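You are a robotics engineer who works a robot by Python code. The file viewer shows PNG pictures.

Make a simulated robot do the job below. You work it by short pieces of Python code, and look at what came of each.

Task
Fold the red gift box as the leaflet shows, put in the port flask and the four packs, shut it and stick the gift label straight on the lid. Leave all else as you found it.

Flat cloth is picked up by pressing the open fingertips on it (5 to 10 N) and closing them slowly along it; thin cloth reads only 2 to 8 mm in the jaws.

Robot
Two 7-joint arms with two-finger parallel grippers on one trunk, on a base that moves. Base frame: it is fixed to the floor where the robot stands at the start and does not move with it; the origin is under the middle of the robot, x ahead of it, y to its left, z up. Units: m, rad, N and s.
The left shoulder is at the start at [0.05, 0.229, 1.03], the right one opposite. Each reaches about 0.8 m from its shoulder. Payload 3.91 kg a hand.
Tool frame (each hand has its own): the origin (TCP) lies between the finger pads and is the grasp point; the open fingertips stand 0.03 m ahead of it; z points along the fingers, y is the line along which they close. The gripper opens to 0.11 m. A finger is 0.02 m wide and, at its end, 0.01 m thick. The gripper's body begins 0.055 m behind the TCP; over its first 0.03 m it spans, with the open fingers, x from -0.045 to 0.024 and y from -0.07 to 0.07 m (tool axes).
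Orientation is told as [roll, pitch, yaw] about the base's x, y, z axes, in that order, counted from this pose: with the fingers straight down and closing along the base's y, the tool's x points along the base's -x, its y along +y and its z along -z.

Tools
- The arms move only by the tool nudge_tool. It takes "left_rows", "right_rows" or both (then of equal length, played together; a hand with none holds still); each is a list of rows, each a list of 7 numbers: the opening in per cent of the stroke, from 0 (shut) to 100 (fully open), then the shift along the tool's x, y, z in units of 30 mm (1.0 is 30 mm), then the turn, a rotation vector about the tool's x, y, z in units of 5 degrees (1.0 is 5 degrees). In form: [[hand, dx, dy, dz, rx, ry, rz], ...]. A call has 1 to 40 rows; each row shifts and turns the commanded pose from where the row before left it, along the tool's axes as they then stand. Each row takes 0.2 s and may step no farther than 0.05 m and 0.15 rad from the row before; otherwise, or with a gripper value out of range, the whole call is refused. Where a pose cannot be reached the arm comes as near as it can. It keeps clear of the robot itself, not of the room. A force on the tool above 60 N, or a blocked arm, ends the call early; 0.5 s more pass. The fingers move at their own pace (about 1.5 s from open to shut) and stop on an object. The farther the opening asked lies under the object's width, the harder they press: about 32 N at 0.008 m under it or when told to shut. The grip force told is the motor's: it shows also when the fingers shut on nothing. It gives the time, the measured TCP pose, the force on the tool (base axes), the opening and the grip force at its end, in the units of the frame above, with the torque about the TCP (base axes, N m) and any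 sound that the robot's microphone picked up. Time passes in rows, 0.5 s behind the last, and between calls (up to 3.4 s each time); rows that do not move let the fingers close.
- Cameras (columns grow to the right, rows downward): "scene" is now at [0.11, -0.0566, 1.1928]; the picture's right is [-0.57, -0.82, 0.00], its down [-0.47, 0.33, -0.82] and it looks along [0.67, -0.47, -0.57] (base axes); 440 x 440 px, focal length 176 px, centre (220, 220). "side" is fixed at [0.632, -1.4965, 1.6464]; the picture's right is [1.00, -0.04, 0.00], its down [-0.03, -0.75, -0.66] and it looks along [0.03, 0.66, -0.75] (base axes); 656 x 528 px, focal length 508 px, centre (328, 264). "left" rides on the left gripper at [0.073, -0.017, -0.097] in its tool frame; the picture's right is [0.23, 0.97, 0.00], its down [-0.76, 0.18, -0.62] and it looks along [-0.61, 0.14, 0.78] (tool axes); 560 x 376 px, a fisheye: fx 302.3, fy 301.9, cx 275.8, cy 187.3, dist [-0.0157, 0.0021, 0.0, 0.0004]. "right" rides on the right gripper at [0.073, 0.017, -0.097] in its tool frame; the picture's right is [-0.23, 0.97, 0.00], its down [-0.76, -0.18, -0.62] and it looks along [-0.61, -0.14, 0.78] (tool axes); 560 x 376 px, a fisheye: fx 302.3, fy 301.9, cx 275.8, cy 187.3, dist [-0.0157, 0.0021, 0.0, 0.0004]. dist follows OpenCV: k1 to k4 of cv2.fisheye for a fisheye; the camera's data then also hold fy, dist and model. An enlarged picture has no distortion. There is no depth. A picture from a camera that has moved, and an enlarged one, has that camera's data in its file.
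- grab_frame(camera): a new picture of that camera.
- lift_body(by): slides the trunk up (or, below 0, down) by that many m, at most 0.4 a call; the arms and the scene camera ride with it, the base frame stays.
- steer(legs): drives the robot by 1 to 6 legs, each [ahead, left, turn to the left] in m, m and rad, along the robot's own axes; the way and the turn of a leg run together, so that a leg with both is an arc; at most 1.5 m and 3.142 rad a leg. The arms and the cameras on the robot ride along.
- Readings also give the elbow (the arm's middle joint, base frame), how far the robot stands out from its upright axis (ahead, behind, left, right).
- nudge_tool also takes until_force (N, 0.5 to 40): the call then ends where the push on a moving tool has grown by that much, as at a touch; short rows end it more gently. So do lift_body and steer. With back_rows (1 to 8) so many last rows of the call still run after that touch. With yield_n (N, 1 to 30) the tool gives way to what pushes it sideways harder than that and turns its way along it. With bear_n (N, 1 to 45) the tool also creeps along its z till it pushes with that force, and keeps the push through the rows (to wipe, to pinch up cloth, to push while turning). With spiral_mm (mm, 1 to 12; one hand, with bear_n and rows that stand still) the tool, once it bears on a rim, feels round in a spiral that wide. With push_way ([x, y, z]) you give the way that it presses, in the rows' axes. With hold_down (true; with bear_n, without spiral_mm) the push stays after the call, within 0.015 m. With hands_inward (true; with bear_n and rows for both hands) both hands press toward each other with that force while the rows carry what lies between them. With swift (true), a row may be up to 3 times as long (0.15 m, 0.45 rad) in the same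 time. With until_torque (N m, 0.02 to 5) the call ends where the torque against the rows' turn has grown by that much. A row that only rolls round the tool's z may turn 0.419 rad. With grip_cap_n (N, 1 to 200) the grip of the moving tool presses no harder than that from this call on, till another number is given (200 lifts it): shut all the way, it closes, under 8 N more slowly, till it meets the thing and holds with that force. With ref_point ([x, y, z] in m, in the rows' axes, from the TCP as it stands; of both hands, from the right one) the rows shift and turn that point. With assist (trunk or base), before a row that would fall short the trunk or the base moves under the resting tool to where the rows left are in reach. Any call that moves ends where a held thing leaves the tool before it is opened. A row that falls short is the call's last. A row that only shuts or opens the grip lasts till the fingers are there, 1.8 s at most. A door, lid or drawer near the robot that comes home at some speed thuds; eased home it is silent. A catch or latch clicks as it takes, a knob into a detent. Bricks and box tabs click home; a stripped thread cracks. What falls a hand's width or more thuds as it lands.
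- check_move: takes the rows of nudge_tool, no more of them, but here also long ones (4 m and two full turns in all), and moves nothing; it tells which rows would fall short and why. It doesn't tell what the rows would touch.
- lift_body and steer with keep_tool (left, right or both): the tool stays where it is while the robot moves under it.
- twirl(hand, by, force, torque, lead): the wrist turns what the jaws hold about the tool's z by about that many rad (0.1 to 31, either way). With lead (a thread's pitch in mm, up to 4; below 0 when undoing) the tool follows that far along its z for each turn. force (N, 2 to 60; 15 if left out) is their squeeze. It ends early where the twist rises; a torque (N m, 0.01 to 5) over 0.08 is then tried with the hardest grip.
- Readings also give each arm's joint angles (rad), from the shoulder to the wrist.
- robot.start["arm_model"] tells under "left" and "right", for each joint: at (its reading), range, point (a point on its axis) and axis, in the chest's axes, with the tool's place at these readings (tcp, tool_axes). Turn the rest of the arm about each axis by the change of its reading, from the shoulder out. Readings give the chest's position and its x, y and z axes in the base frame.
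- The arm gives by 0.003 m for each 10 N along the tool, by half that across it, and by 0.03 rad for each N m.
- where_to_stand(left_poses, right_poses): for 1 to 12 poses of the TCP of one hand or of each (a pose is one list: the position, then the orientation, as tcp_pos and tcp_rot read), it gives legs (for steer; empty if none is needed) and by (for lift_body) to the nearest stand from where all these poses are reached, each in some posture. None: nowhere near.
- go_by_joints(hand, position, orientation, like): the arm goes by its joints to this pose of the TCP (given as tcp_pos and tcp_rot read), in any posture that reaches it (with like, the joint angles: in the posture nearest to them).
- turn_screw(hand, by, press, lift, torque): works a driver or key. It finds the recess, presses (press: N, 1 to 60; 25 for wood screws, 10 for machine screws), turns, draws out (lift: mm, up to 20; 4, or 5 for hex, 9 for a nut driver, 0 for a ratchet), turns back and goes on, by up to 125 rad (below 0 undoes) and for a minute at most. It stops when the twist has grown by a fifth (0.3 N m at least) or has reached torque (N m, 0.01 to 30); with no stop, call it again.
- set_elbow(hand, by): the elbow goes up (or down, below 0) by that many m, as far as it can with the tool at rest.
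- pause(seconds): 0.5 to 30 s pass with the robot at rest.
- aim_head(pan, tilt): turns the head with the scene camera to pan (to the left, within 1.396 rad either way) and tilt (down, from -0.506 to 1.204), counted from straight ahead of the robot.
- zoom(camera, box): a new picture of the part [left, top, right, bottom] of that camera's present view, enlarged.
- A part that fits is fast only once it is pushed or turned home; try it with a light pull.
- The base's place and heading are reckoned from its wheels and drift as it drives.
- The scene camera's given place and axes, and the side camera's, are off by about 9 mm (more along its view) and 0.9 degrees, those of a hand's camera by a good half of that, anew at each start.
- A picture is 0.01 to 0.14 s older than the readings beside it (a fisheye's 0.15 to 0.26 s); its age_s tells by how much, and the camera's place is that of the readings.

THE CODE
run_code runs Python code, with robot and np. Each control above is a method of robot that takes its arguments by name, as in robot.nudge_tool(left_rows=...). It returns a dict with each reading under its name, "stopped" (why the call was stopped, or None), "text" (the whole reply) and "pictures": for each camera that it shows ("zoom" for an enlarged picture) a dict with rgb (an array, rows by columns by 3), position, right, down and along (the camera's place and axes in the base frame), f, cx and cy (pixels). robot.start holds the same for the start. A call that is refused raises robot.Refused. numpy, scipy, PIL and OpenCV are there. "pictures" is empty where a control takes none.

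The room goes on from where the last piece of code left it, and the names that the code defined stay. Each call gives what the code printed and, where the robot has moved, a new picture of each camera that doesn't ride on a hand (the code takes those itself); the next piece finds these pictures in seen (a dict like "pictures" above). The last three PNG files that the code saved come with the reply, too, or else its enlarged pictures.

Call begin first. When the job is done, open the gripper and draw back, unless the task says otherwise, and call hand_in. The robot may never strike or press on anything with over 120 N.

Request:
begin()

```text
The code runs in /workdir/runs/start0.
time_s: 0.0
left_tcp_pos: [0.4562, -0.0413, 0.9049]
left_tcp_rot: [0.002, 0.001, 0.0]
left_force: [-0.5, 0.7, 1.5]
left_torque: [0.0, 0.01, -0.01]
left_finger_gap: 0.1099
left_finger_force: 0.0
left_joint angles: [1.737, 0.108, -1.581, 1.403, -1.41, 1.606, -1.843]
left_elbow: [0.3551, 0.2423, 1.0819]
right_tcp_pos: [0.2955, -0.3779, 0.9125]
right_tcp_rot: [-0.001, -0.001, 0.001]
right_force: [-1.0, -0.4, -0.5]
right_torque: [0.02, 0.02, 0.02]
right_finger_gap: 0.1099
right_finger_force: 0.0
right_joint angles: [0.206, 2.182, -0.264, 2.26, 2.047, -1.196, 0.45]
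right_elbow: [0.031, -0.4851, 1.2027]
trunk travel left (down, up): [-0.25, 0.253]
robot x, y, heading: [0.0021, -0.0011, -0.001]
stands out: [0.501, 0.295, 0.297, 0.559]
chest position: [-0.0005, -0.0, 1.0288]
chest axes: [[1.0, 0.0, 0.0], [0.0, 1.0, 0.0], [0.0, 0.0, 1.0]]
head pan, tilt: [-0.611, 0.611]
at 0 s; pictures: scene, side
```

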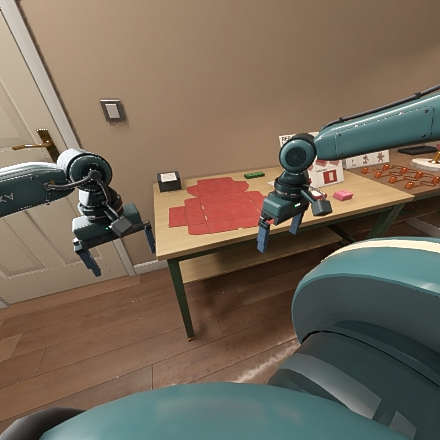

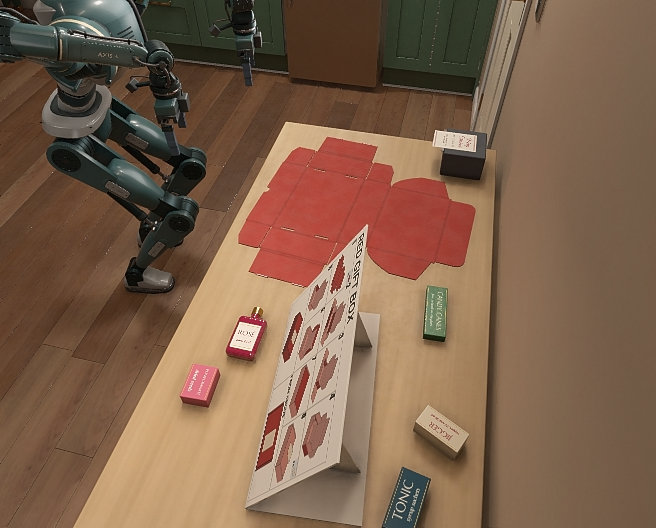

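```python
import json
print(robot.start.keys())
print(robot.start['arm_model'])
print(robot.start['text'])
from PIL import Image
def save(p,name):
    Image.fromarray(p['rgb']).save(name)
r=robot.zoom(camera='side',box=[220,100,500,320]); 
print({k:v for k,v in r['pictures']['zoom'].items() if k!='rgb'}, r['pictures']['zoom']['rgb'].shape)
r=robot.zoom(camera='scene',box=[150,120,400,260])
r=robot.zoom(camera='side',box=[160,220,500,528]); 
```

```text
dict_keys(['stopped', 'text', 'time_s', 'left_tcp_pos', 'left_tcp_rot', 'left_force', 'left_torque', 'left_finger_gap', 'left_finger_force', 'left_joint angles', 'left_elbow', 'right_tcp_pos', 'right_tcp_rot', 'right_force', 'right_torque', 'right_finger_gap', 'right_finger_force', 'right_joint angles', 'right_elbow', 'trunk travel left (down, up)', 'robot x, y, heading', 'stands out', 'chest position', 'chest axes', 'head pan, tilt', 'pictures', 'arm_model'])
{'left': {'at': [1.73625, 0.10804, -1.58162, 1.40359, -1.40988, 1.605, -1.84377], 'range': [[-1.15192, 2.96706], [-0.40143, 2.56563], [-2.56563, 2.56563], [0.03491, 2.51327], [-2.86234, 2.86234], [-2.00713, 2.00713], [-3.00197, 3.00197]], 'point': [[0.05, 0.1646, 0.0], [0.05, 0.229, 0.0], [0.1412, 0.239, 0.0152], [0.3562, 0.2425, 0.0509], [0.401, 0.1556, 0.0574], [0.456, -0.0408, 0.0644], [0.456, -0.0408, 0.0094]], 'axis': [[0.0, -1.0, 0.0], [-0.1646, 0.0, 0.9864], [-0.9806, -0.1077, -0.1637], [0.1635, 0.0107, -0.9865], [-0.2697, 0.9623, -0.0342], [0.9629, 0.2698, 0.0001], [-0.0001, 0.0, 1.0]], 'slides': [False, False, False, False, False, False, False], 'tcp': [0.456, -0.0407, -0.1256], 'tool_axes': [[-1.0, -0.0003, -0.0001], [-0.0003, 1.0, 0.0], [0.0001, 0.0, -1.0]]}, 'right': {'at': [0.2056, 2.18149, -0.26389, 2.25985, 2.04675, -1.1959, 0.45029], 'range': [[-1.15192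, 2.96706], [-0.40143, 2.56563], [-2.56563, 2.56563], [0.03491, 2.51327], [-2.86234, 2.86234], [-2.00713, 2.00713], [-3.00197, 3.00197]], 'point': [[0.05, -0.1646, 0.0], [0.05, -0.229, 0.0], [0.0391, -0.3052, 0.0522], [0.0335, -0.486, 0.1738], [0.1247, -0.4616, 0.1471], [0.2955, -0.3789, 0.0724], [0.2955, -0.3788, 0.0174]], 'axis': [[0.0, -1.0, 0.0], [-0.9789, 0.0, -0.2042], [-0.1171, -0.8192, 0.5614], [0.0938, 0.5536, 0.8275], [0.8376, 0.4054, -0.3662], [0.4354, -0.9002, -0.0008], [-0.0003, 0.0008, -1.0]], 'slides': [False, False, False, False, False, False, False], 'tcp': [0.2955, -0.3787, -0.1176], 'tool_axes': [[-1.0, -0.0002, 0.0003], [-0.0002, 1.0, 0.0008], [-0.0003, 0.0008, -1.0]]}}
time_s: 0.0
left_tcp_pos: [0.4562, -0.0413, 0.9049]
left_tcp_rot: [0.002, 0.001, 0.0]
left_force: [-0.5, 0.7, 1.5]
left_torque: [0.0, 0.01, -0.01]
left_finger_gap: 0.1099
left_finger_force: 0.0
left_joint angles: [1.737, 0.108, -1.581, 1.403, -1.41, 1.606, -1.843]
left_elbow: [0.3551, 0.2423, 1.0819]
right_tcp_pos: [0.2955, -0.3779, 0.9125]
right_tcp_rot: [-0.001, -0.001, 0.001]
right_force: [-1.0, -0.4, -0.5]
right_torque: [0.02, 0.02, 0.02]
right_finger_gap: 0.1099
right_finger_force: 0.0
right_joint angles: [0.206, 2.182, -0.264, 2.26, 2.047, -1.196, 0.45]
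right_elbow: [0.031, -0.4851, 1.2027]
trunk travel left (down, up): [-0.25, 0.253]
robot x, y, heading: [0.0021, -0.0011, -0.001]
stands out: [0.501, 0.295, 0.297, 0.559]
chest position: [-0.0005, -0.0, 1.0288]
chest axes: [[1.0, 0.0, 0.0], [0.0, 1.0, 0.0], [0.0, 0.0, 1.0]]
head pan, tilt: [-0.611, 0.611]
{'position': array([ 0.632 , -1.4965,  1.6464]), 'right': array([ 0.9991, -0.0428,  0.    ]), 'down': array([-0.0321, -0.7487, -0.6622]), 'along': array([ 0.0284,  0.6616, -0.7494]), 'f': 1190.8, 'cx': 253.0, 'cy': 390.5, 'age_s': 0.058} (528, 656, 3)
at 0 s; pictures: 002_zoom.png, 003_zoom.png, 004_zoom.png
```

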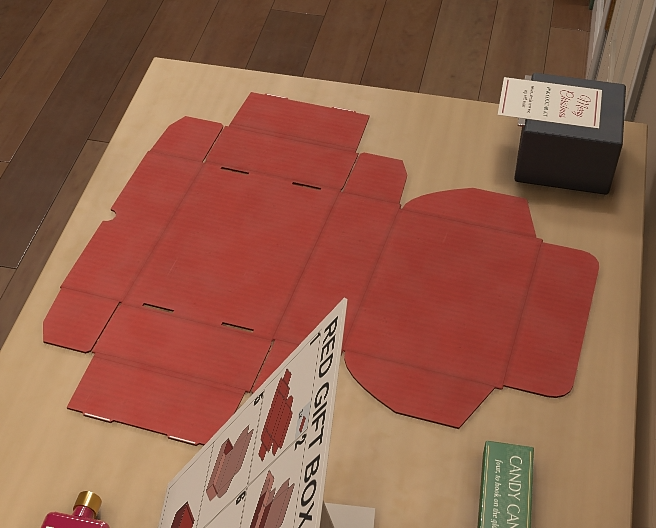

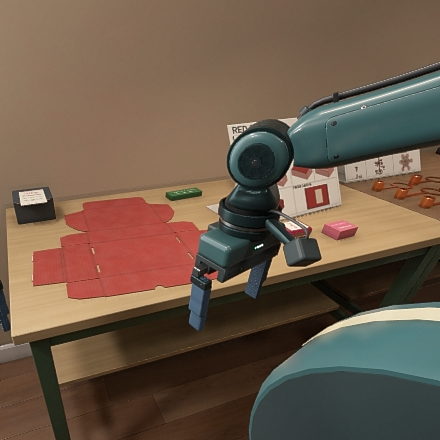

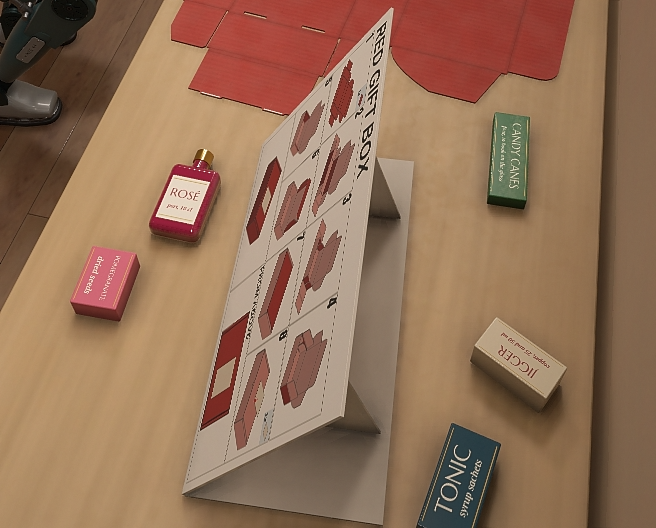

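```python
import cv2
from scipy.spatial.transform import Rotation as Rot
np.set_printoptions(precision=4,suppress=True,linewidth=150)
def ray(p,u,v):
    if p.get('dist') is not None and 'fish' in str(p.get('model','')):
        K=np.array([[p['f'],0,p['cx']],[0,p.get('fy',p['f']),p['cy']],[0,0,1.]])
        x,y=cv2.fisheye.undistortPoints(np.array([[[u,v]]],float),K,np.array(p['dist'],float))[0,0]
    else:
        x=(u-p['cx'])/p['f']; y=(v-p['cy'])/p.get('fy',p['f'])
    d=np.array(p['along'])+x*np.array(p['right'])+y*np.array(p['down'])
    return np.array(p['position']),d/np.linalg.norm(d)
def hit(p,u,v,z):
    o,d=ray(p,u,v); return o+d*(z-o[2])/d[2]
def tri(*obs):
    A=np.zeros((3,3));b=np.zeros(3);rs=[]
    for p,u,v in obs:
        o,d=ray(p,u,v);M=np.eye(3)-np.outer(d,d);A+=M;b+=M@o;rs.append((o,M))
    x=np.linalg.solve(A,b)
    return x,[round(float(np.linalg.norm(M@(x-o))),4) for o,M in rs]
def proj(p,X):
    X=np.atleast_2d(np.array(X,float))-np.array(p['position'])
    c=np.stack([X@np.array(p['right']),X@np.array(p['down']),X@np.array(p['along'])],1)
    if p.get('dist') is not None and 'fish' in str(p.get('model','')):
        r=np.hypot(c[:,0],c[:,1]); th=np.arctan2(r,c[:,2]); k=p['dist']
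        td=th*(1+k[0]*th**2+k[1]*th**4+k[2]*th**6+k[3]*th**8)
        s=td/np.maximum(r,1e-9)
        return np.stack([p['f']*c[:,0]*s+p['cx'],p.get('fy',p['f'])*c[:,1]*s+p['cy']],1)
    return np.stack([p['f']*c[:,0]/c[:,2]+p['cx'],p.get('fy',p['f'])*c[:,1]/c[:,2]+p['cy']],1)
S=robot.start['pictures']
print(tri((S['side'],286,122),(S['scene'],157,257)))
print(tri((S['side'],497,150),(S['scene'],153,183)))
z=0.73
for n,(u,v) in dict(c1=(286,122),c2=(497,150),near=(75,528),near2=(484,528),leaf0=(245,509),leaf1=(380,314),leaf2=(362,526),flask=(246,338),pink=(200,386),green=(436,314),jig=(441,433),tonic=(408,497),label=(463,165),b0=(239,238),b1=(296,147),b2=(475,205),b3=(467,265)).items(): print(n,hit(S['side'],u,v,z))
f=robot.grab_frame(camera='right'); p=f['pictures']['right']; print({k:v for k,v in p.items() if k!='rgb'}); save(p,'r.png')
f=robot.grab_frame(camera='left'); p=f['pictures']['left']; save(p,'l.png')
```

```text
(array([ 0.5614, -0.1199,  0.7585]), [0.0009, 0.0009])
(array([ 1.171 , -0.3006,  0.7629]), [0.0019, 0.0019])
c1 [ 0.5586 -0.0769  0.73  ]
c2 [ 1.1929 -0.2531  0.73  ]
near [ 0.225 -1.25   0.73 ]
near2 [ 0.8988 -1.2789  0.73  ]
leaf0 [ 0.5032 -1.2326  0.73  ]
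leaf1 [ 0.7754 -0.8399  0.73  ]
leaf2 [ 0.6981 -1.2673  0.73  ]
flask [ 0.4831 -0.8903  0.73  ]
pink [ 0.3991 -0.9994  0.73  ]
green [ 0.8992 -0.8453  0.73  ]
jig [ 0.8587 -1.1155  0.73  ]
tonic [ 0.7808 -1.2253  0.73  ]
label [ 1.0751 -0.3207  0.73  ]
b0 [ 0.4464 -0.5905  0.73  ]
b1 [ 0.5904 -0.2122  0.73  ]
b2 [ 1.0695 -0.4935  0.73  ]
b3 [ 1.0001 -0.705   0.73  ]
{'position': array([ 0.2229, -0.3629,  1.01  ]), 'right': array([0.2268, 0.9739, 0.002 ]), 'down': array([ 0.7619, -0.1787,  0.6225]), 'along': array([ 0.6066, -0.1397, -0.7827]), 'f': 302.3, 'cx': 275.8, 'cy': 187.3, 'fy': 301.9, 'dist': array([-0.0157,  0.0021,  0.    ,  0.0004]), 'model': 'fisheye', 'age_s': 0.175}
at 0 s; pictures: r.png, l.png
```

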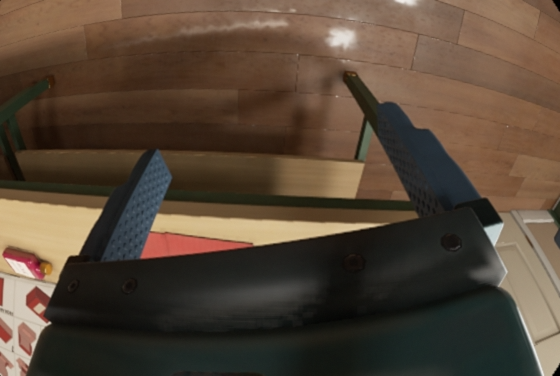

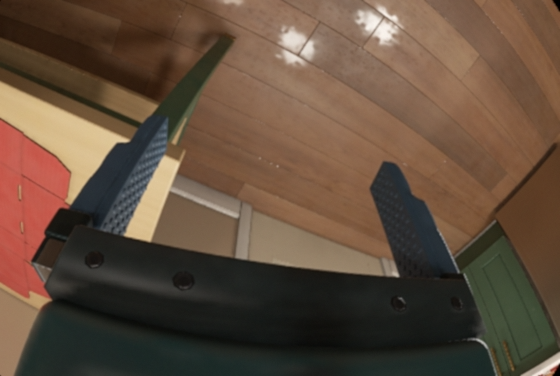

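```python
R0=np.diag([-1.,1.,-1.])
def rpy2R(rpy): return Rot.from_euler('xyz',rpy).as_matrix()@R0
def R2rpy(R): return Rot.from_matrix(R@R0.T).as_euler('xyz')
ST={'last':robot.start}
def upd(r):
    if 'left_tcp_pos' in r: ST['last']=r
    return r
def pose(h):
    r=ST['last']; return np.array(r[h+'_tcp_pos']),rpy2R(r[h+'_tcp_rot'])
def brief(r=None):
    r=r or ST['last']
    print('t',r['time_s'],'stop:',r['stopped'],'base',r['robot x, y, heading'],'chest',r['chest position'])
    for h in('left','right'):
        print(' ',h,r[h+'_tcp_pos'],r[h+'_tcp_rot'],'F',r[h+'_force'],'gap',r[h+'_finger_gap'],r[h+'_finger_force'])
r=upd(robot.lift_body(by=0.2)); brief()
r=upd(robot.steer(legs=[[0,0,-0.275],[0.05,-0.5,0]])); brief(); print(r['text'])
r=upd(robot.aim_head(pan=-0.2,tilt=0.7))
```

```text
t 3.0 stop: None base [0.0021, -0.0011, -0.001] chest [0.0001, 0.0004, 1.2266]
  left [0.4548, -0.0404, 1.1039] [0.002, 0.001, 0.0] F [-0.6, 0.0, 0.5] gap 0.1099 0.1
  right [0.2945, -0.3781, 1.1124] [0.001, 0.001, 0.001] F [-0.3, 0.6, -1.2] gap 0.1099 0.1
t 9.0 stop: None base [-0.0846, -0.5007, -0.262] chest [-0.0832, -0.4971, 1.2278]
  left [0.347, -0.6558, 1.1047] [0.0, -0.001, -0.263] F [0.3, 0.5, 0.2] gap 0.1099 0.1
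  right [0.1026, -0.9402, 1.1126] [0.0, 0.001, -0.261] F [0.4, 1.0, 0.3] gap 0.1099 0.1
time_s: 9.0
left_tcp_pos: [0.347, -0.6558, 1.1047]
left_tcp_rot: [0.0, -0.001, -0.263]
left_force: [0.3, 0.5, 0.2]
left_torque: [0.01, 0.02, -0.03]
left_finger_gap: 0.1099
left_finger_force: 0.1
left_joint angles: [1.742, 0.106, -1.58, 1.401, -1.405, 1.609, -1.845]
left_elbow: [0.3207, -0.3586, 1.2813]
right_tcp_pos: [0.1026, -0.9402, 1.1126]
right_tcp_rot: [0.0, 0.001, -0.261]
right_force: [0.4, 1.0, 0.3]
right_torque: [0.0, -0.01, 0.01]
right_finger_gap: 0.1099
right_finger_force: 0.1
right_joint angles: [0.209, 2.185, -0.258, 2.257, 2.056, -1.203, 0.447]
right_elbow: [-0.1758, -0.9746, 1.4033]
trunk travel left (down, up): [-0.447, 0.056]
robot x, y, heading: [-0.0846, -0.5007, -0.262]
stands out: [0.501, 0.295, 0.297, 0.558]
chest position: [-0.0832, -0.4971, 1.2278]
chest axes: [[0.9659, -0.2589, 0.0], [0.2589, 0.9659, -0.0003], [0.0, 0.0003, 1.0]]
head pan, tilt: [-0.611, 0.611]
at 10 s; pictures: scene, side
```

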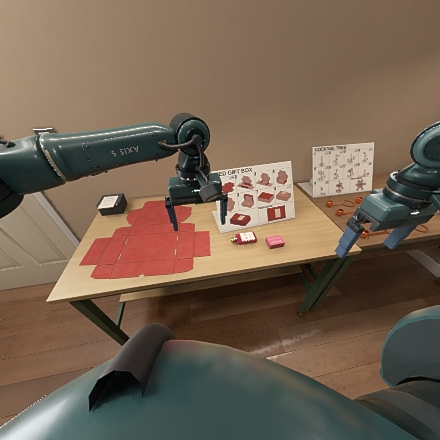

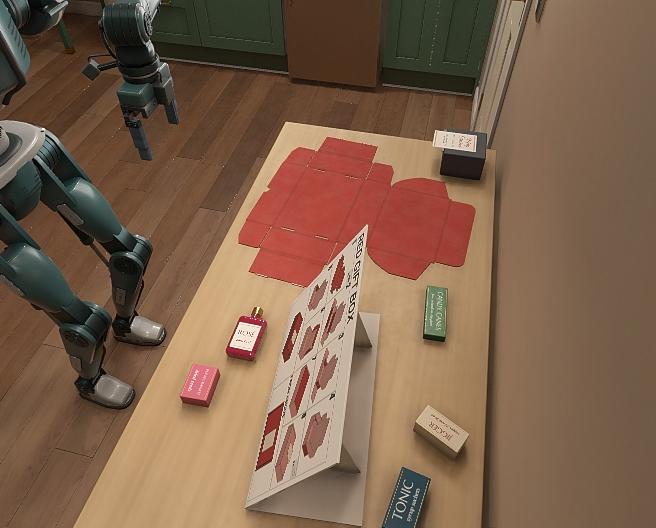

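```python
TH=-0.275
GAP={'left':100.,'right':100.}
def Rz(a): return Rot.from_euler('z',a).as_matrix()
def mkrows(p0,R0_,wps,g0,step=0.03,astep=0.12,n=None):
    # wps: list of (pos,R,grip or None)
    rows=[];p=np.array(p0,float);R=R0_.copy();g=g0
    for i,w in enumerate(wps):
        pt=np.array(w[0],float) if w[0] is not None else p.copy(); Rt=w[1] if w[1] is not None else R.copy()
        if len(w)>2 and w[2] is not None: g=w[2]
        rv=Rot.from_matrix(R.T@Rt).as_rotvec()
        k=max(1,int(np.ceil(max(np.linalg.norm(pt-p)/step,np.linalg.norm(rv)/astep)-1e-9)))
        if n is not None: k=n[i]
        dp=(pt-p)/k; dR=Rot.from_rotvec(rv/k).as_matrix()
        for j in range(k):
            rows.append([float(g)]+list(map(float,R.T@dp/0.03))+list(map(float,rv/k/np.radians(5))))
            R=R@dR;p=p+dp
    return rows,g
def nseg(p0,R,wps,step,astep):
    out=[];p=np.array(p0,float)
    for w in wps:
        pt=np.array(w[0],float) if w[0] is not None else p; Rt=w[1] if w[1] is not None else R
        out.append(max(1,int(np.ceil(max(np.linalg.norm(pt-p)/step,Rot.from_matrix(R.T@Rt).magnitude()/astep)-1e-9))));p=pt;R=Rt
    return out
def move(h,wps,step=0.03,astep=0.12,check=False,quiet=False,hold=0,**kw):
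    p,R=pose(h)
    rows,g=mkrows(p,R,wps,GAP[h],step,astep)
    rows+= [[float(g),0,0,0,0,0,0]]*hold
    if check:
        r=robot.check_move(**{h+'_rows':rows[:40]}); print(r['text']); return r
    for i in range(0,len(rows),40):
        r=upd(robot.nudge_tool(**{h+'_rows':rows[i:i+40]},**kw))
        GAP[h]=rows[i:i+40][-1][0]
        if r['stopped']: break
    if not quiet: brief(r)
    return r
def cam(c,name=None,rot=None):
    p=robot.grab_frame(camera=c)['pictures'][c]
    if name: save(p,name)
    return p
def zoom(c,box,name=None):
    p=robot.zoom(camera=c,box=[int(b) for b in box])['pictures']['zoom']
    if name: save(p,name)
    return p
Rt=Rz(TH)@Rot.from_euler('y',-0.9).as_matrix()@R0
print(Rt)
move('right',[([0.36,-0.96,1.05],Rt)],check=True)
r=move('right',[([0.36,-0.96,1.05],Rt)])
print(r['text'])
p=cam('right','r.png')
```

```text
[[-0.5983  0.2715  0.7539]
 [ 0.1688  0.9624 -0.2127]
 [-0.7833  0.     -0.6216]]
every row is in reach
t 12.6 stop: None base [-0.0847, -0.5008, -0.262] chest [-0.0841, -0.4989, 1.2271]
  left [0.3466, -0.6562, 1.1049] [0.0, -0.001, -0.263] F [-0.2, -0.5, 0.5] gap 0.1099 0.0
  right [0.3605, -0.9604, 1.0496] [0.004, -0.899, -0.278] F [-0.9, -0.5, -0.4] gap 0.1099 0.0
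time_s: 12.6
left_tcp_pos: [0.3466, -0.6562, 1.1049]
left_tcp_rot: [0.0, -0.001, -0.263]
left_force: [-0.2, -0.5, 0.5]
left_torque: [0.0, 0.01, 0.02]
left_finger_gap: 0.1099
left_finger_force: 0.0
left_joint angles: [1.742, 0.106, -1.578, 1.401, -1.405, 1.609, -1.845]
left_elbow: [0.3221, -0.3565, 1.2797]
right_tcp_pos: [0.3605, -0.9604, 1.0496]
right_tcp_rot: [0.004, -0.899, -0.278]
right_force: [-0.9, -0.5, -0.4]
right_torque: [0.01, 0.01, 0.02]
right_finger_gap: 0.1099
right_finger_force: 0.0
right_joint angles: [-0.894, 2.128, 0.511, 1.976, 0.579, -0.618, 1.593]
right_elbow: [-0.0212, -1.0201, 1.321]
right joints allow a turn about the tool's z of: [1.571, -5.411]
trunk travel left (down, up): [-0.447, 0.056]
robot x, y, heading: [-0.0847, -0.5008, -0.262]
stands out: [0.579, 0.295, 0.297, 0.562]
chest position: [-0.0841, -0.4989, 1.2271]
chest axes: [[0.9659, -0.259, 0.0003], [0.259, 0.9659, 0.0001], [-0.0003, 0.0, 1.0]]
head pan, tilt: [-0.202, 0.702]
at 13 s; pictures: scene, side, r.png
```

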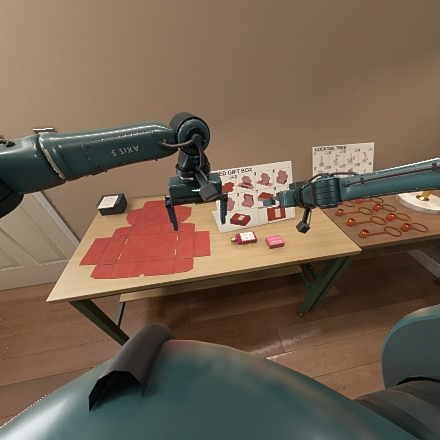

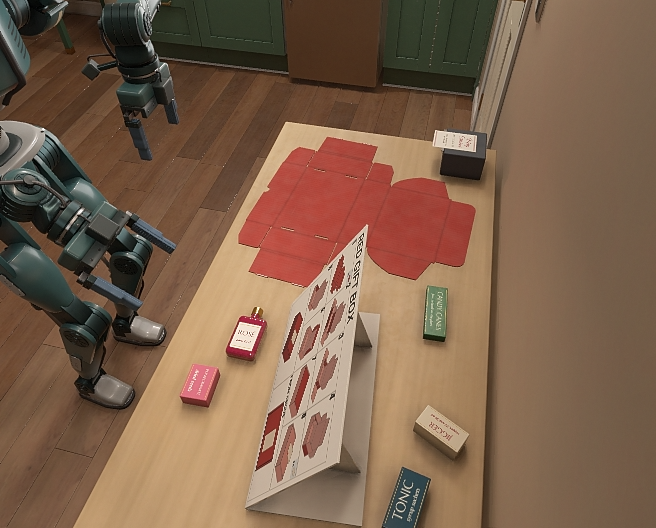

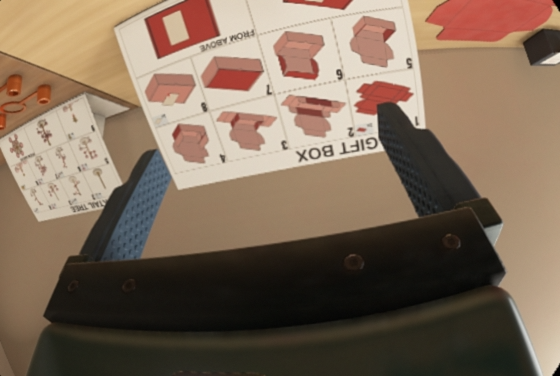

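```python
Rt=Rz(TH)@Rot.from_euler('y',-0.7).as_matrix()@R0
r=move('right',[([0.38,-0.965,1.0],Rt)])
p=cam('right')
def up(p,name): Image.fromarray(p['rgb'][::-1,::-1]).save(name)
up(p,'r.png')
z=zoom('right',[90,0,460,250]); up(z,'z.png')
```

```text
t 13.5 stop: None base [-0.0846, -0.5008, -0.262] chest [-0.0838, -0.499, 1.2271]
  left [0.3469, -0.6562, 1.1047] [0.0, -0.001, -0.263] F [-0.4, 0.0, 0.2] gap 0.1099 0.1
  right [0.3807, -0.965, 1.0005] [-0.003, -0.703, -0.273] F [0.4, 1.2, -0.2] gap 0.1099 0.0
at 13 s; pictures: scene, side, r.png, z.png
```

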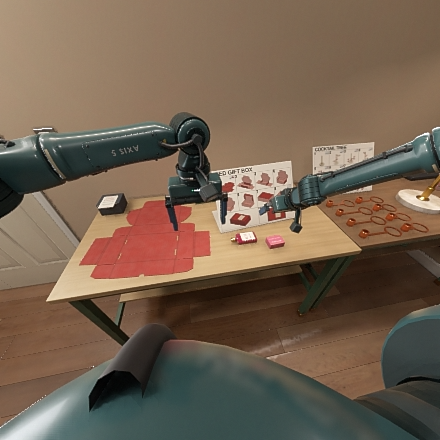

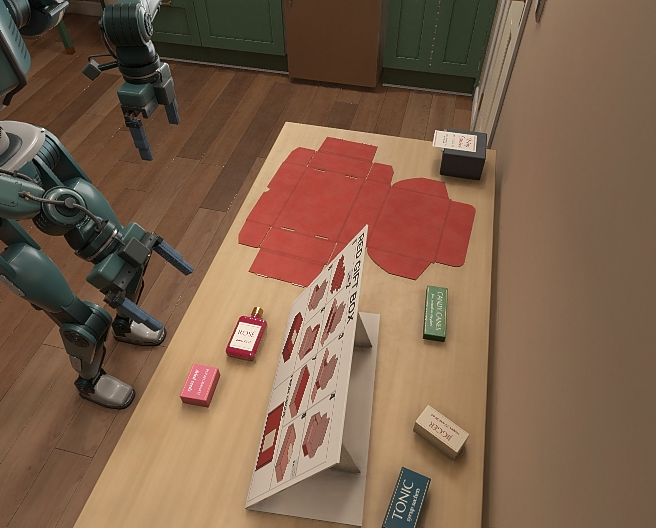

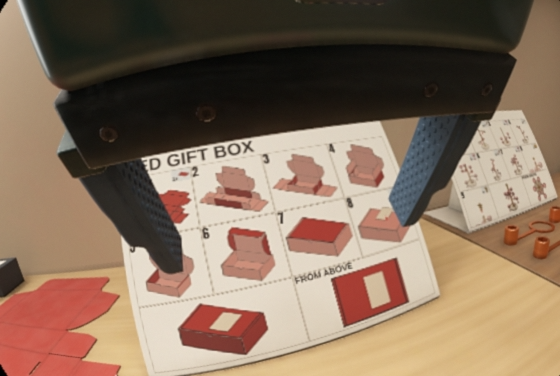

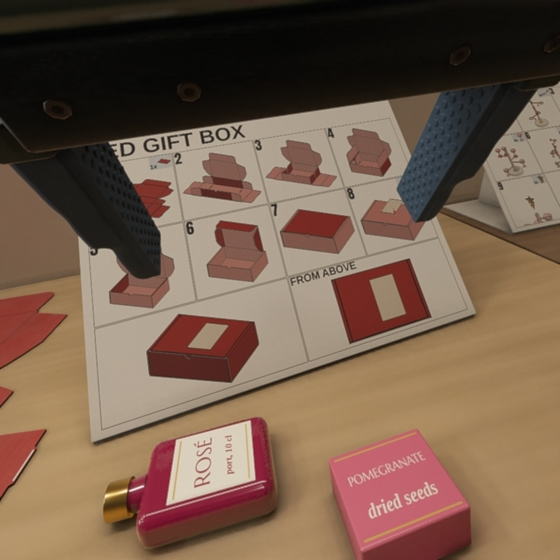

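```python
Rt=Rz(TH)@Rot.from_euler('y',-0.95).as_matrix()@R0
r=move('right',[([0.40,-0.955,1.03],Rt)])
p=cam('right'); up(p,'r.png')
PL=p
```

```text
t 14.6 stop: None base [-0.0846, -0.5008, -0.262] chest [-0.0837, -0.4989, 1.2267]
  left [0.3469, -0.6561, 1.1045] [0.0, -0.001, -0.263] F [-0.2, -0.8, -0.6] gap 0.1099 0.0
  right [0.401, -0.9557, 1.0305] [0.001, -0.949, -0.28] F [0.5, -0.1, -0.3] gap 0.1099 0.1
at 15 s; pictures: scene, side, r.png
```

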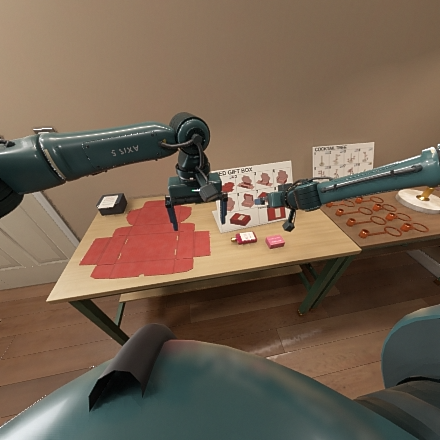

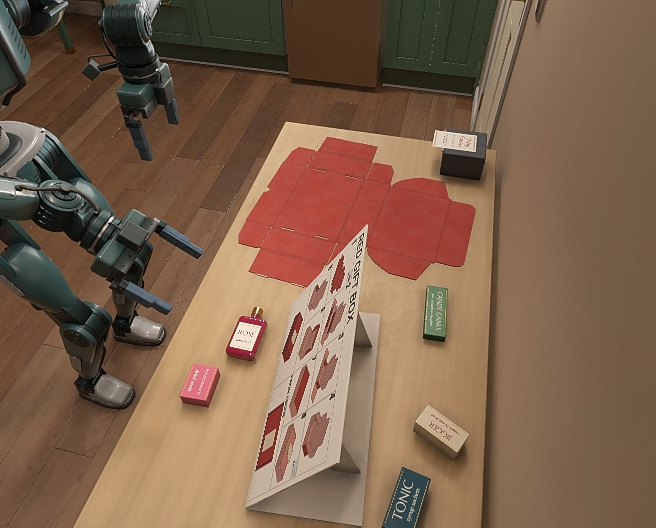

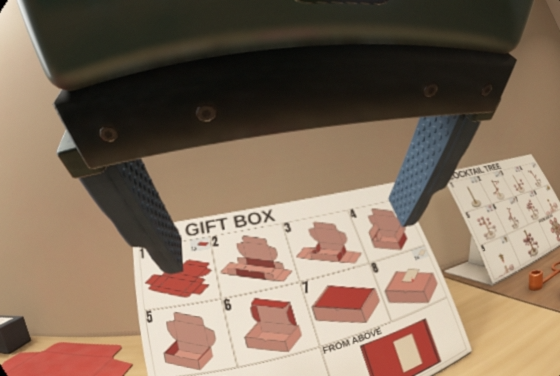

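```python
def zup(c,cx,cy,s):
    z=zoom(c,[max(0,560-cx-s),max(0,376-cy-s),560-cx+s,376-cy+s]); return z['rgb'][::-1,::-1]
cs=[(178,275),(252,260),(326,245),(388,230),(190,338),(272,325),(345,303),(408,282)]
ims=[zup('right',a,b,44) for a,b in cs]
print([i.shape for i in ims])
Image.fromarray(np.vstack([np.hstack(ims[0:2]),np.hstack(ims[2:4])])).save('a.png')
Image.fromarray(np.vstack([np.hstack(ims[4:6]),np.hstack(ims[6:8])])).save('b.png')
```

```text
[(560, 560, 3), (560, 560, 3), (560, 560, 3), (560, 560, 3), (560, 560, 3), (560, 560, 3), (560, 560, 3), (560, 560, 3)]
at 15 s; pictures: a.png, b.png
```

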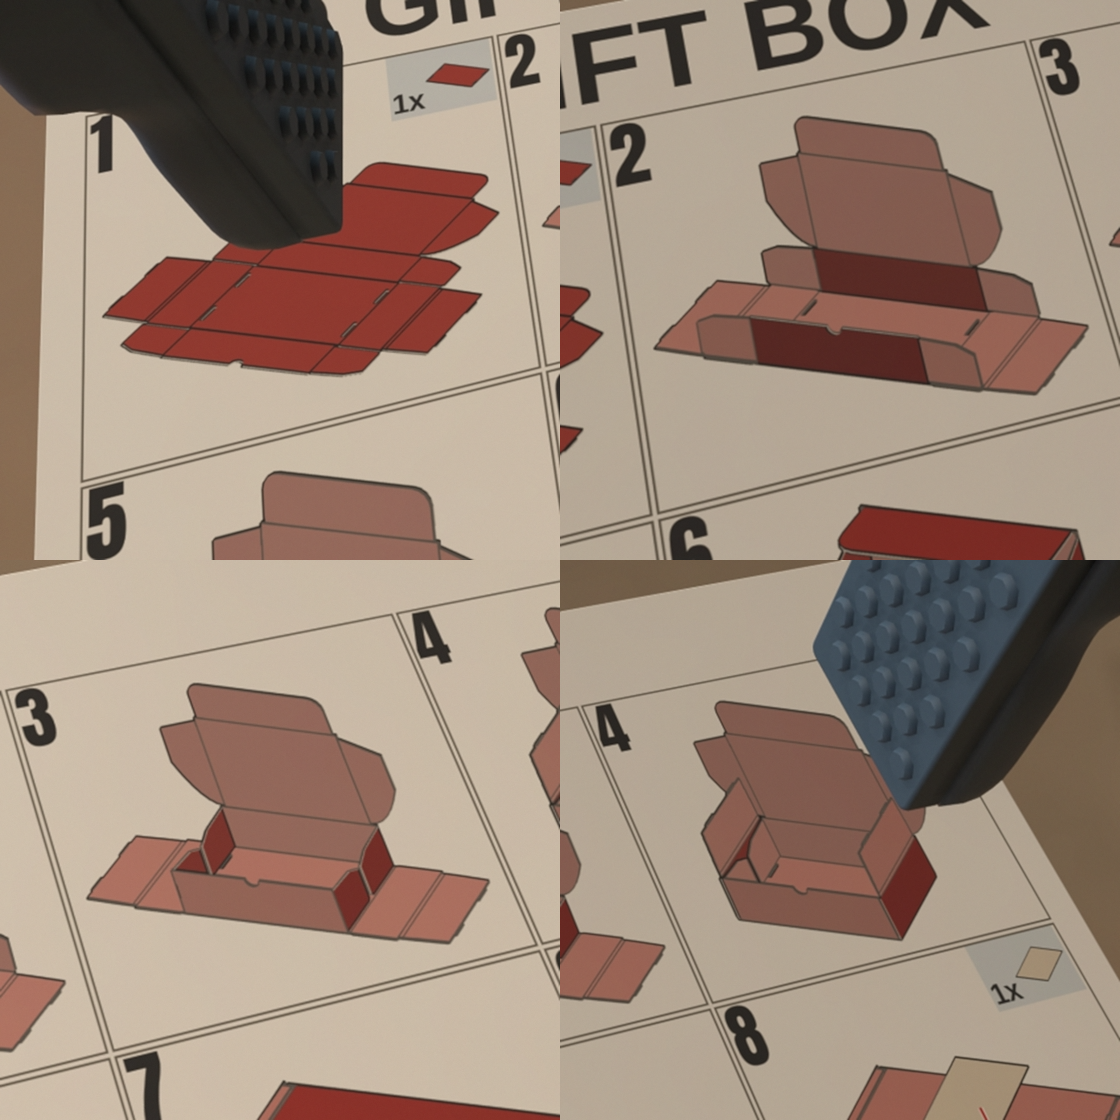

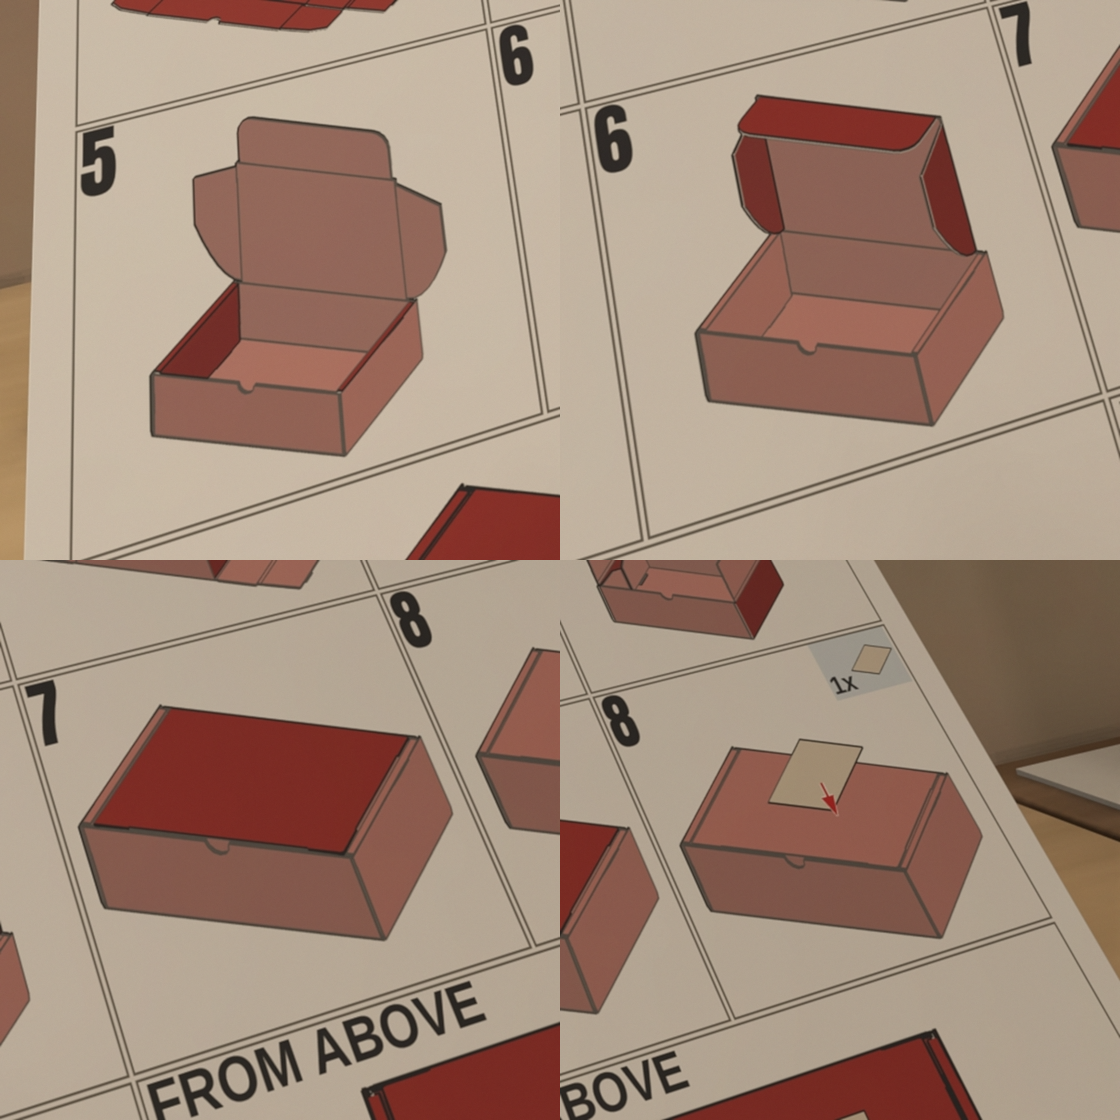

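```python
Rt=Rz(TH)@Rot.from_euler('y',-0.65).as_matrix()@R0
r=move('right',[([0.40,-0.955,0.98],Rt)])
p=cam('right'); up(p,'r.png'); PF1=p
ims=[zup('right',a,b,70) for a,b in [(215,300),(380,270)]]
Image.fromarray(np.hstack(ims)).save('a.png')
```

```text
t 15.6 stop: None base [-0.0846, -0.5008, -0.262] chest [-0.0838, -0.4991, 1.2278]
  left [0.347, -0.6562, 1.1044] [0.0, -0.001, -0.263] F [0.5, -0.1, -2.0] gap 0.1099 0.1
  right [0.4004, -0.953, 0.979] [-0.005, -0.649, -0.267] F [-0.3, -0.5, -1.0] gap 0.1099 0.1
at 16 s; pictures: scene, side, r.png, a.png
```

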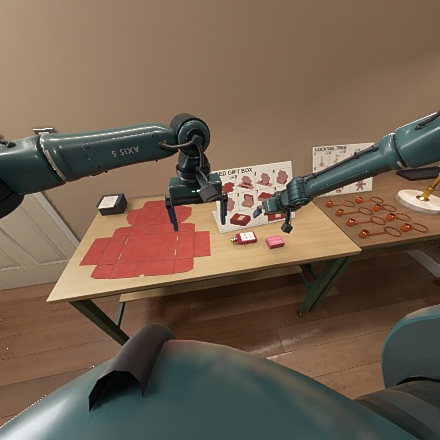

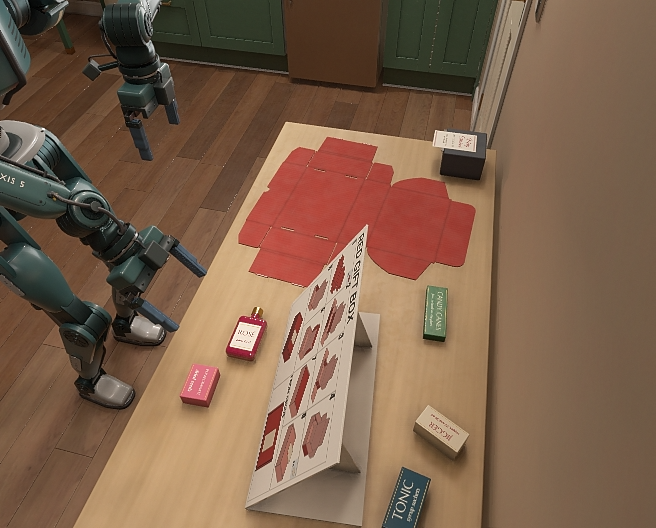

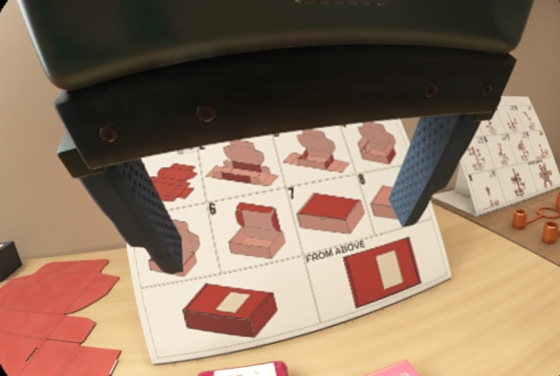

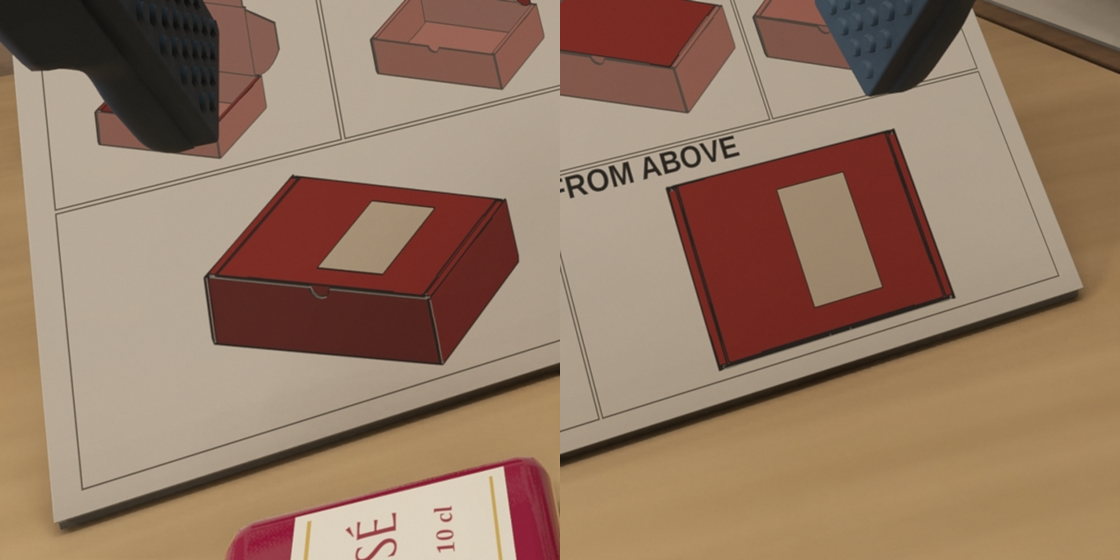

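```python
H=cv2.getPerspectiveTransform(np.float32([(668,187),(895,130),(954,297),(721,369)]),np.float32([(0,0),(1,0),(1,1),(0,1)]))
print(cv2.perspectiveTransform(np.float32([[(778,189),(843,172),(882,287),(815,307)]]),H))
H=cv2.getPerspectiveTransform(np.float32([(294,177),(505,200),(430,297),(206,276)]),np.float32([(0,0),(1,0),(1,1),(0,1)]))
print(cv2.perspectiveTransform(np.float32([[(372,201),(433,208),(383,274),(318,268)]]),H))
z=zoom('side',[220,100,500,320])
P=[hit(z,u,v,0.76) for u,v in [(203,162),(341,190),(275,340),(122,303)]]
print(np.array(P),np.mean(P,0))
Rd=Rz(TH)@R0
r=move('right',[([0.25,-0.90,1.1],Rd)],quiet=True)
r=move('left',[([0.38,-0.42,1.1],Rd)],quiet=True)
r=upd(robot.steer(legs=[[0.06,0.235,0]])); brief(); print(r['stands out'])
r=upd(robot.aim_head(pan=0,tilt=0.9))
```

```text
[[[0.4292 0.1623]
  [0.7177 0.1618]
  [0.7189 0.8351]
  [0.4268 0.8349]]]
[[[0.4187 0.1507]
  [0.7082 0.1555]
  [0.7217 0.8296]
  [0.428  0.8321]]]
[[ 0.6215 -0.347   0.76  ]
 [ 0.7816 -0.4064  0.76  ]
 [ 0.6913 -0.6454  0.76  ]
 [ 0.5319 -0.5841  0.76  ]] [ 0.6565 -0.4957  0.76  ]
t 22.2 stop: None base [0.0328, -0.2879, -0.258] chest [0.0329, -0.286, 1.2289]
  left [0.4943, -0.2061, 1.0984] [-0.003, -0.003, -0.269] F [0.5, -0.3, 0.6] gap 0.1099 0.1
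  right [0.3675, -0.6891, 1.1005] [0.001, -0.004, -0.271] F [-0.2, 0.3, 0.1] gap 0.1099 0.1
[0.473, 0.295, 0.51, 0.529]
at 23 s; pictures: scene, side, 035_zoom.png
```

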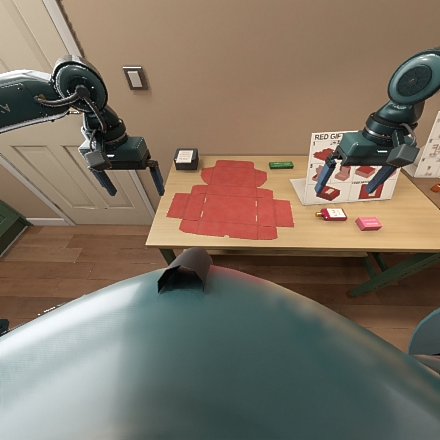

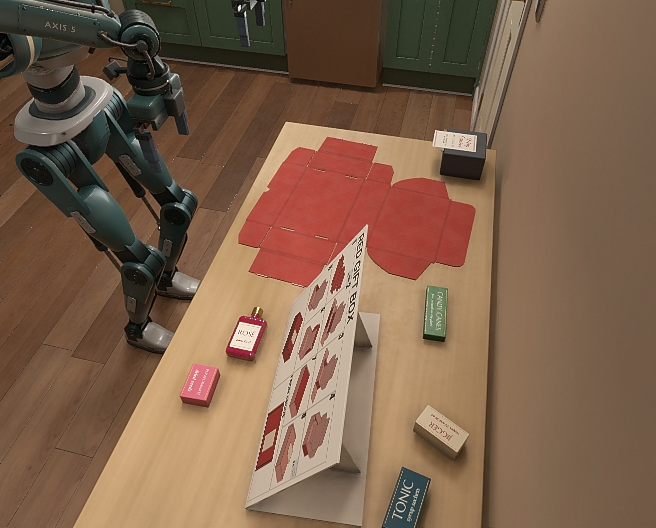

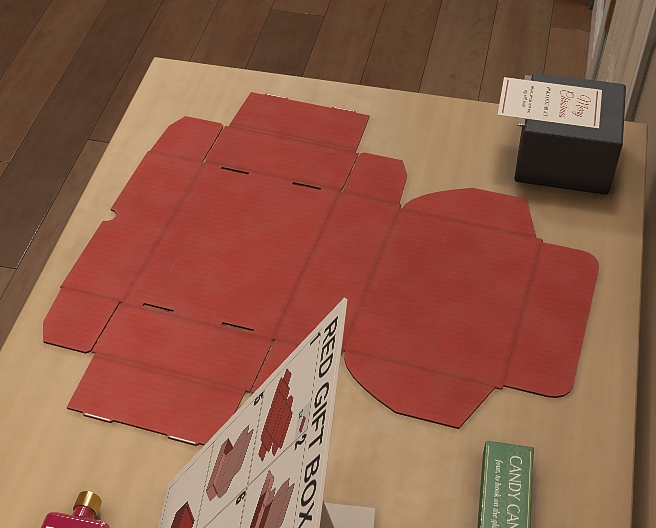

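```python
def goto(x,y,th,**kw):
    bx,by,bt=ST['last']['robot x, y, heading']
    d=Rz(bt).T@np.array([x-bx,y-by,0])
    legs=[[float(d[0]),float(d[1]),0.]]
    if abs(th-bt)>0.01: legs.append([0.,0.,float(th-bt)])
    r=upd(robot.steer(legs=legs,**kw)); brief(r); return r
r=goto(0.19,-0.323,-0.355); print(r['text'])
r=upd(robot.aim_head(pan=0,tilt=0.75))
```

```text
t 25.5 stop: None base [0.1883, -0.3216, -0.358] chest [0.1914, -0.3208, 1.2293]
  left [0.6583, -0.2876, 1.0999] [-0.003, -0.004, -0.366] F [-0.1, -0.2, 0.1] gap 0.1099 0.1
  right [0.4838, -0.7558, 1.1008] [0.002, -0.003, -0.37] F [0.4, 0.4, -0.2] gap 0.1099 0.0
time_s: 25.5
left_tcp_pos: [0.6583, -0.2876, 1.0999]
left_tcp_rot: [-0.003, -0.004, -0.366]
left_force: [-0.1, -0.2, 0.1]
left_torque: [0.02, -0.04, -0.03]
left_finger_gap: 0.1099
left_finger_force: 0.1
left_joint angles: [1.73, 0.855, -1.574, 1.925, -1.433, 1.641, -2.075]
left_elbow: [0.5979, 0.0072, 1.264]
right_tcp_pos: [0.4838, -0.7558, 1.1008]
right_tcp_rot: [0.002, -0.003, -0.37]
right_force: [0.4, 0.4, -0.2]
right_torque: [-0.02, -0.04, -0.03]
right_finger_gap: 0.1099
right_finger_force: 0.0
right_joint angles: [-0.607, 2.302, 0.492, 1.897, 2.077, -1.18, 0.632]
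right_elbow: [0.2087, -0.8145, 1.3947]
trunk travel left (down, up): [-0.449, 0.054]
robot x, y, heading: [0.1883, -0.3216, -0.358]
stands out: [0.473, 0.295, 0.51, 0.528]
chest position: [0.1914, -0.3208, 1.2293]
chest axes: [[0.9367, -0.3502, 0.0003], [0.3502, 0.9367, 0.0003], [-0.0003, -0.0002, 1.0]]
head pan, tilt: [0.0, 0.899]
at 27 s; pictures: scene, side
```

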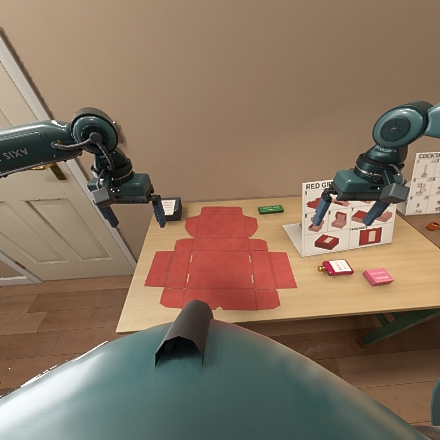

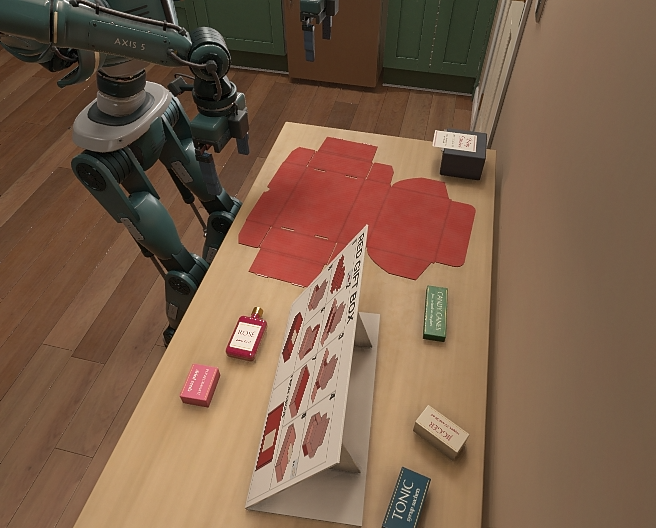

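```python
WF={'o':np.array([0.6565,-0.4957,0.76]),'th':-0.355}
def W(x,y=None,z=None):
    v=np.array(x,float) if y is None else np.array([x,y,z],float)
    return WF['o']+Rz(WF['th'])@v
def toW(p): return Rz(WF['th']).T@(np.array(p)-WF['o'])
def Rx(a): return Rot.from_euler('x',a).as_matrix()
def Ry(a): return Rot.from_euler('y',a).as_matrix()
D=np.radians
def WR(roll=0,pitch=0,yaw=0): # degrees, in work frame
    return Rz(WF['th'])@Rz(D(yaw))@Ry(D(pitch))@Rx(D(roll))@R0
def brief(r=None):
    r=r or ST['last']
    print('t',r['time_s'],'stop:',r['stopped'],'chest',r['chest position'], ('SOUND '+str(r['sound'])) if 'sound' in r else '')
    for h in('left','right'):
        p=np.array(r[h+'_tcp_pos']);R=rpy2R(r[h+'_tcp_rot'])
        e=np.degrees(Rot.from_matrix(Rz(WF['th']).T@R@R0.T).as_euler('xyz'))
        print(' ',h[0],'tcp',toW(p),'tip',toW(p+0.03*R[:,2]),'rpy',e.round(1),'F',(Rz(WF['th']).T@np.array(r[h+'_force'])).round(1),'gap',r[h+'_finger_gap'],r[h+'_finger_force'])
    known=('time_s','left_','right_','trunk','robot x','stands','chest','head','left joints','right joints')
    for l in r['text'].split('\n'):
        if not l.startswith(known): print('  >>',l)
r=upd(robot.lift_body(by=-0.07))
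r=move('left',[(W(0.02,0.0,0.33),WR(0,20,0))])
A1=cam('left'); up(A1,'l.png')
Z1=zoom('left',[100,0,460,200]); up(Z1,'z.png')
```

```text
t 30.1 stop: None chest [0.1917, -0.3214, 1.1614] 
  l tcp [ 0.018  -0.0017  0.3289] tip [ 0.0077 -0.0017  0.3007] rpy [-0.1 20.1 -0.2] F [0.6 0.3 0.2] gap 0.1099 0.1
  r tcp [-0.0727 -0.3042  0.2708] tip [-0.0726 -0.3042  0.2408] rpy [ 0.1 -0.2 -0.9] F [-0.1  0.4  0.3] gap 0.1099 0.0
at 30 s; pictures: scene, side, l.png, z.png
```

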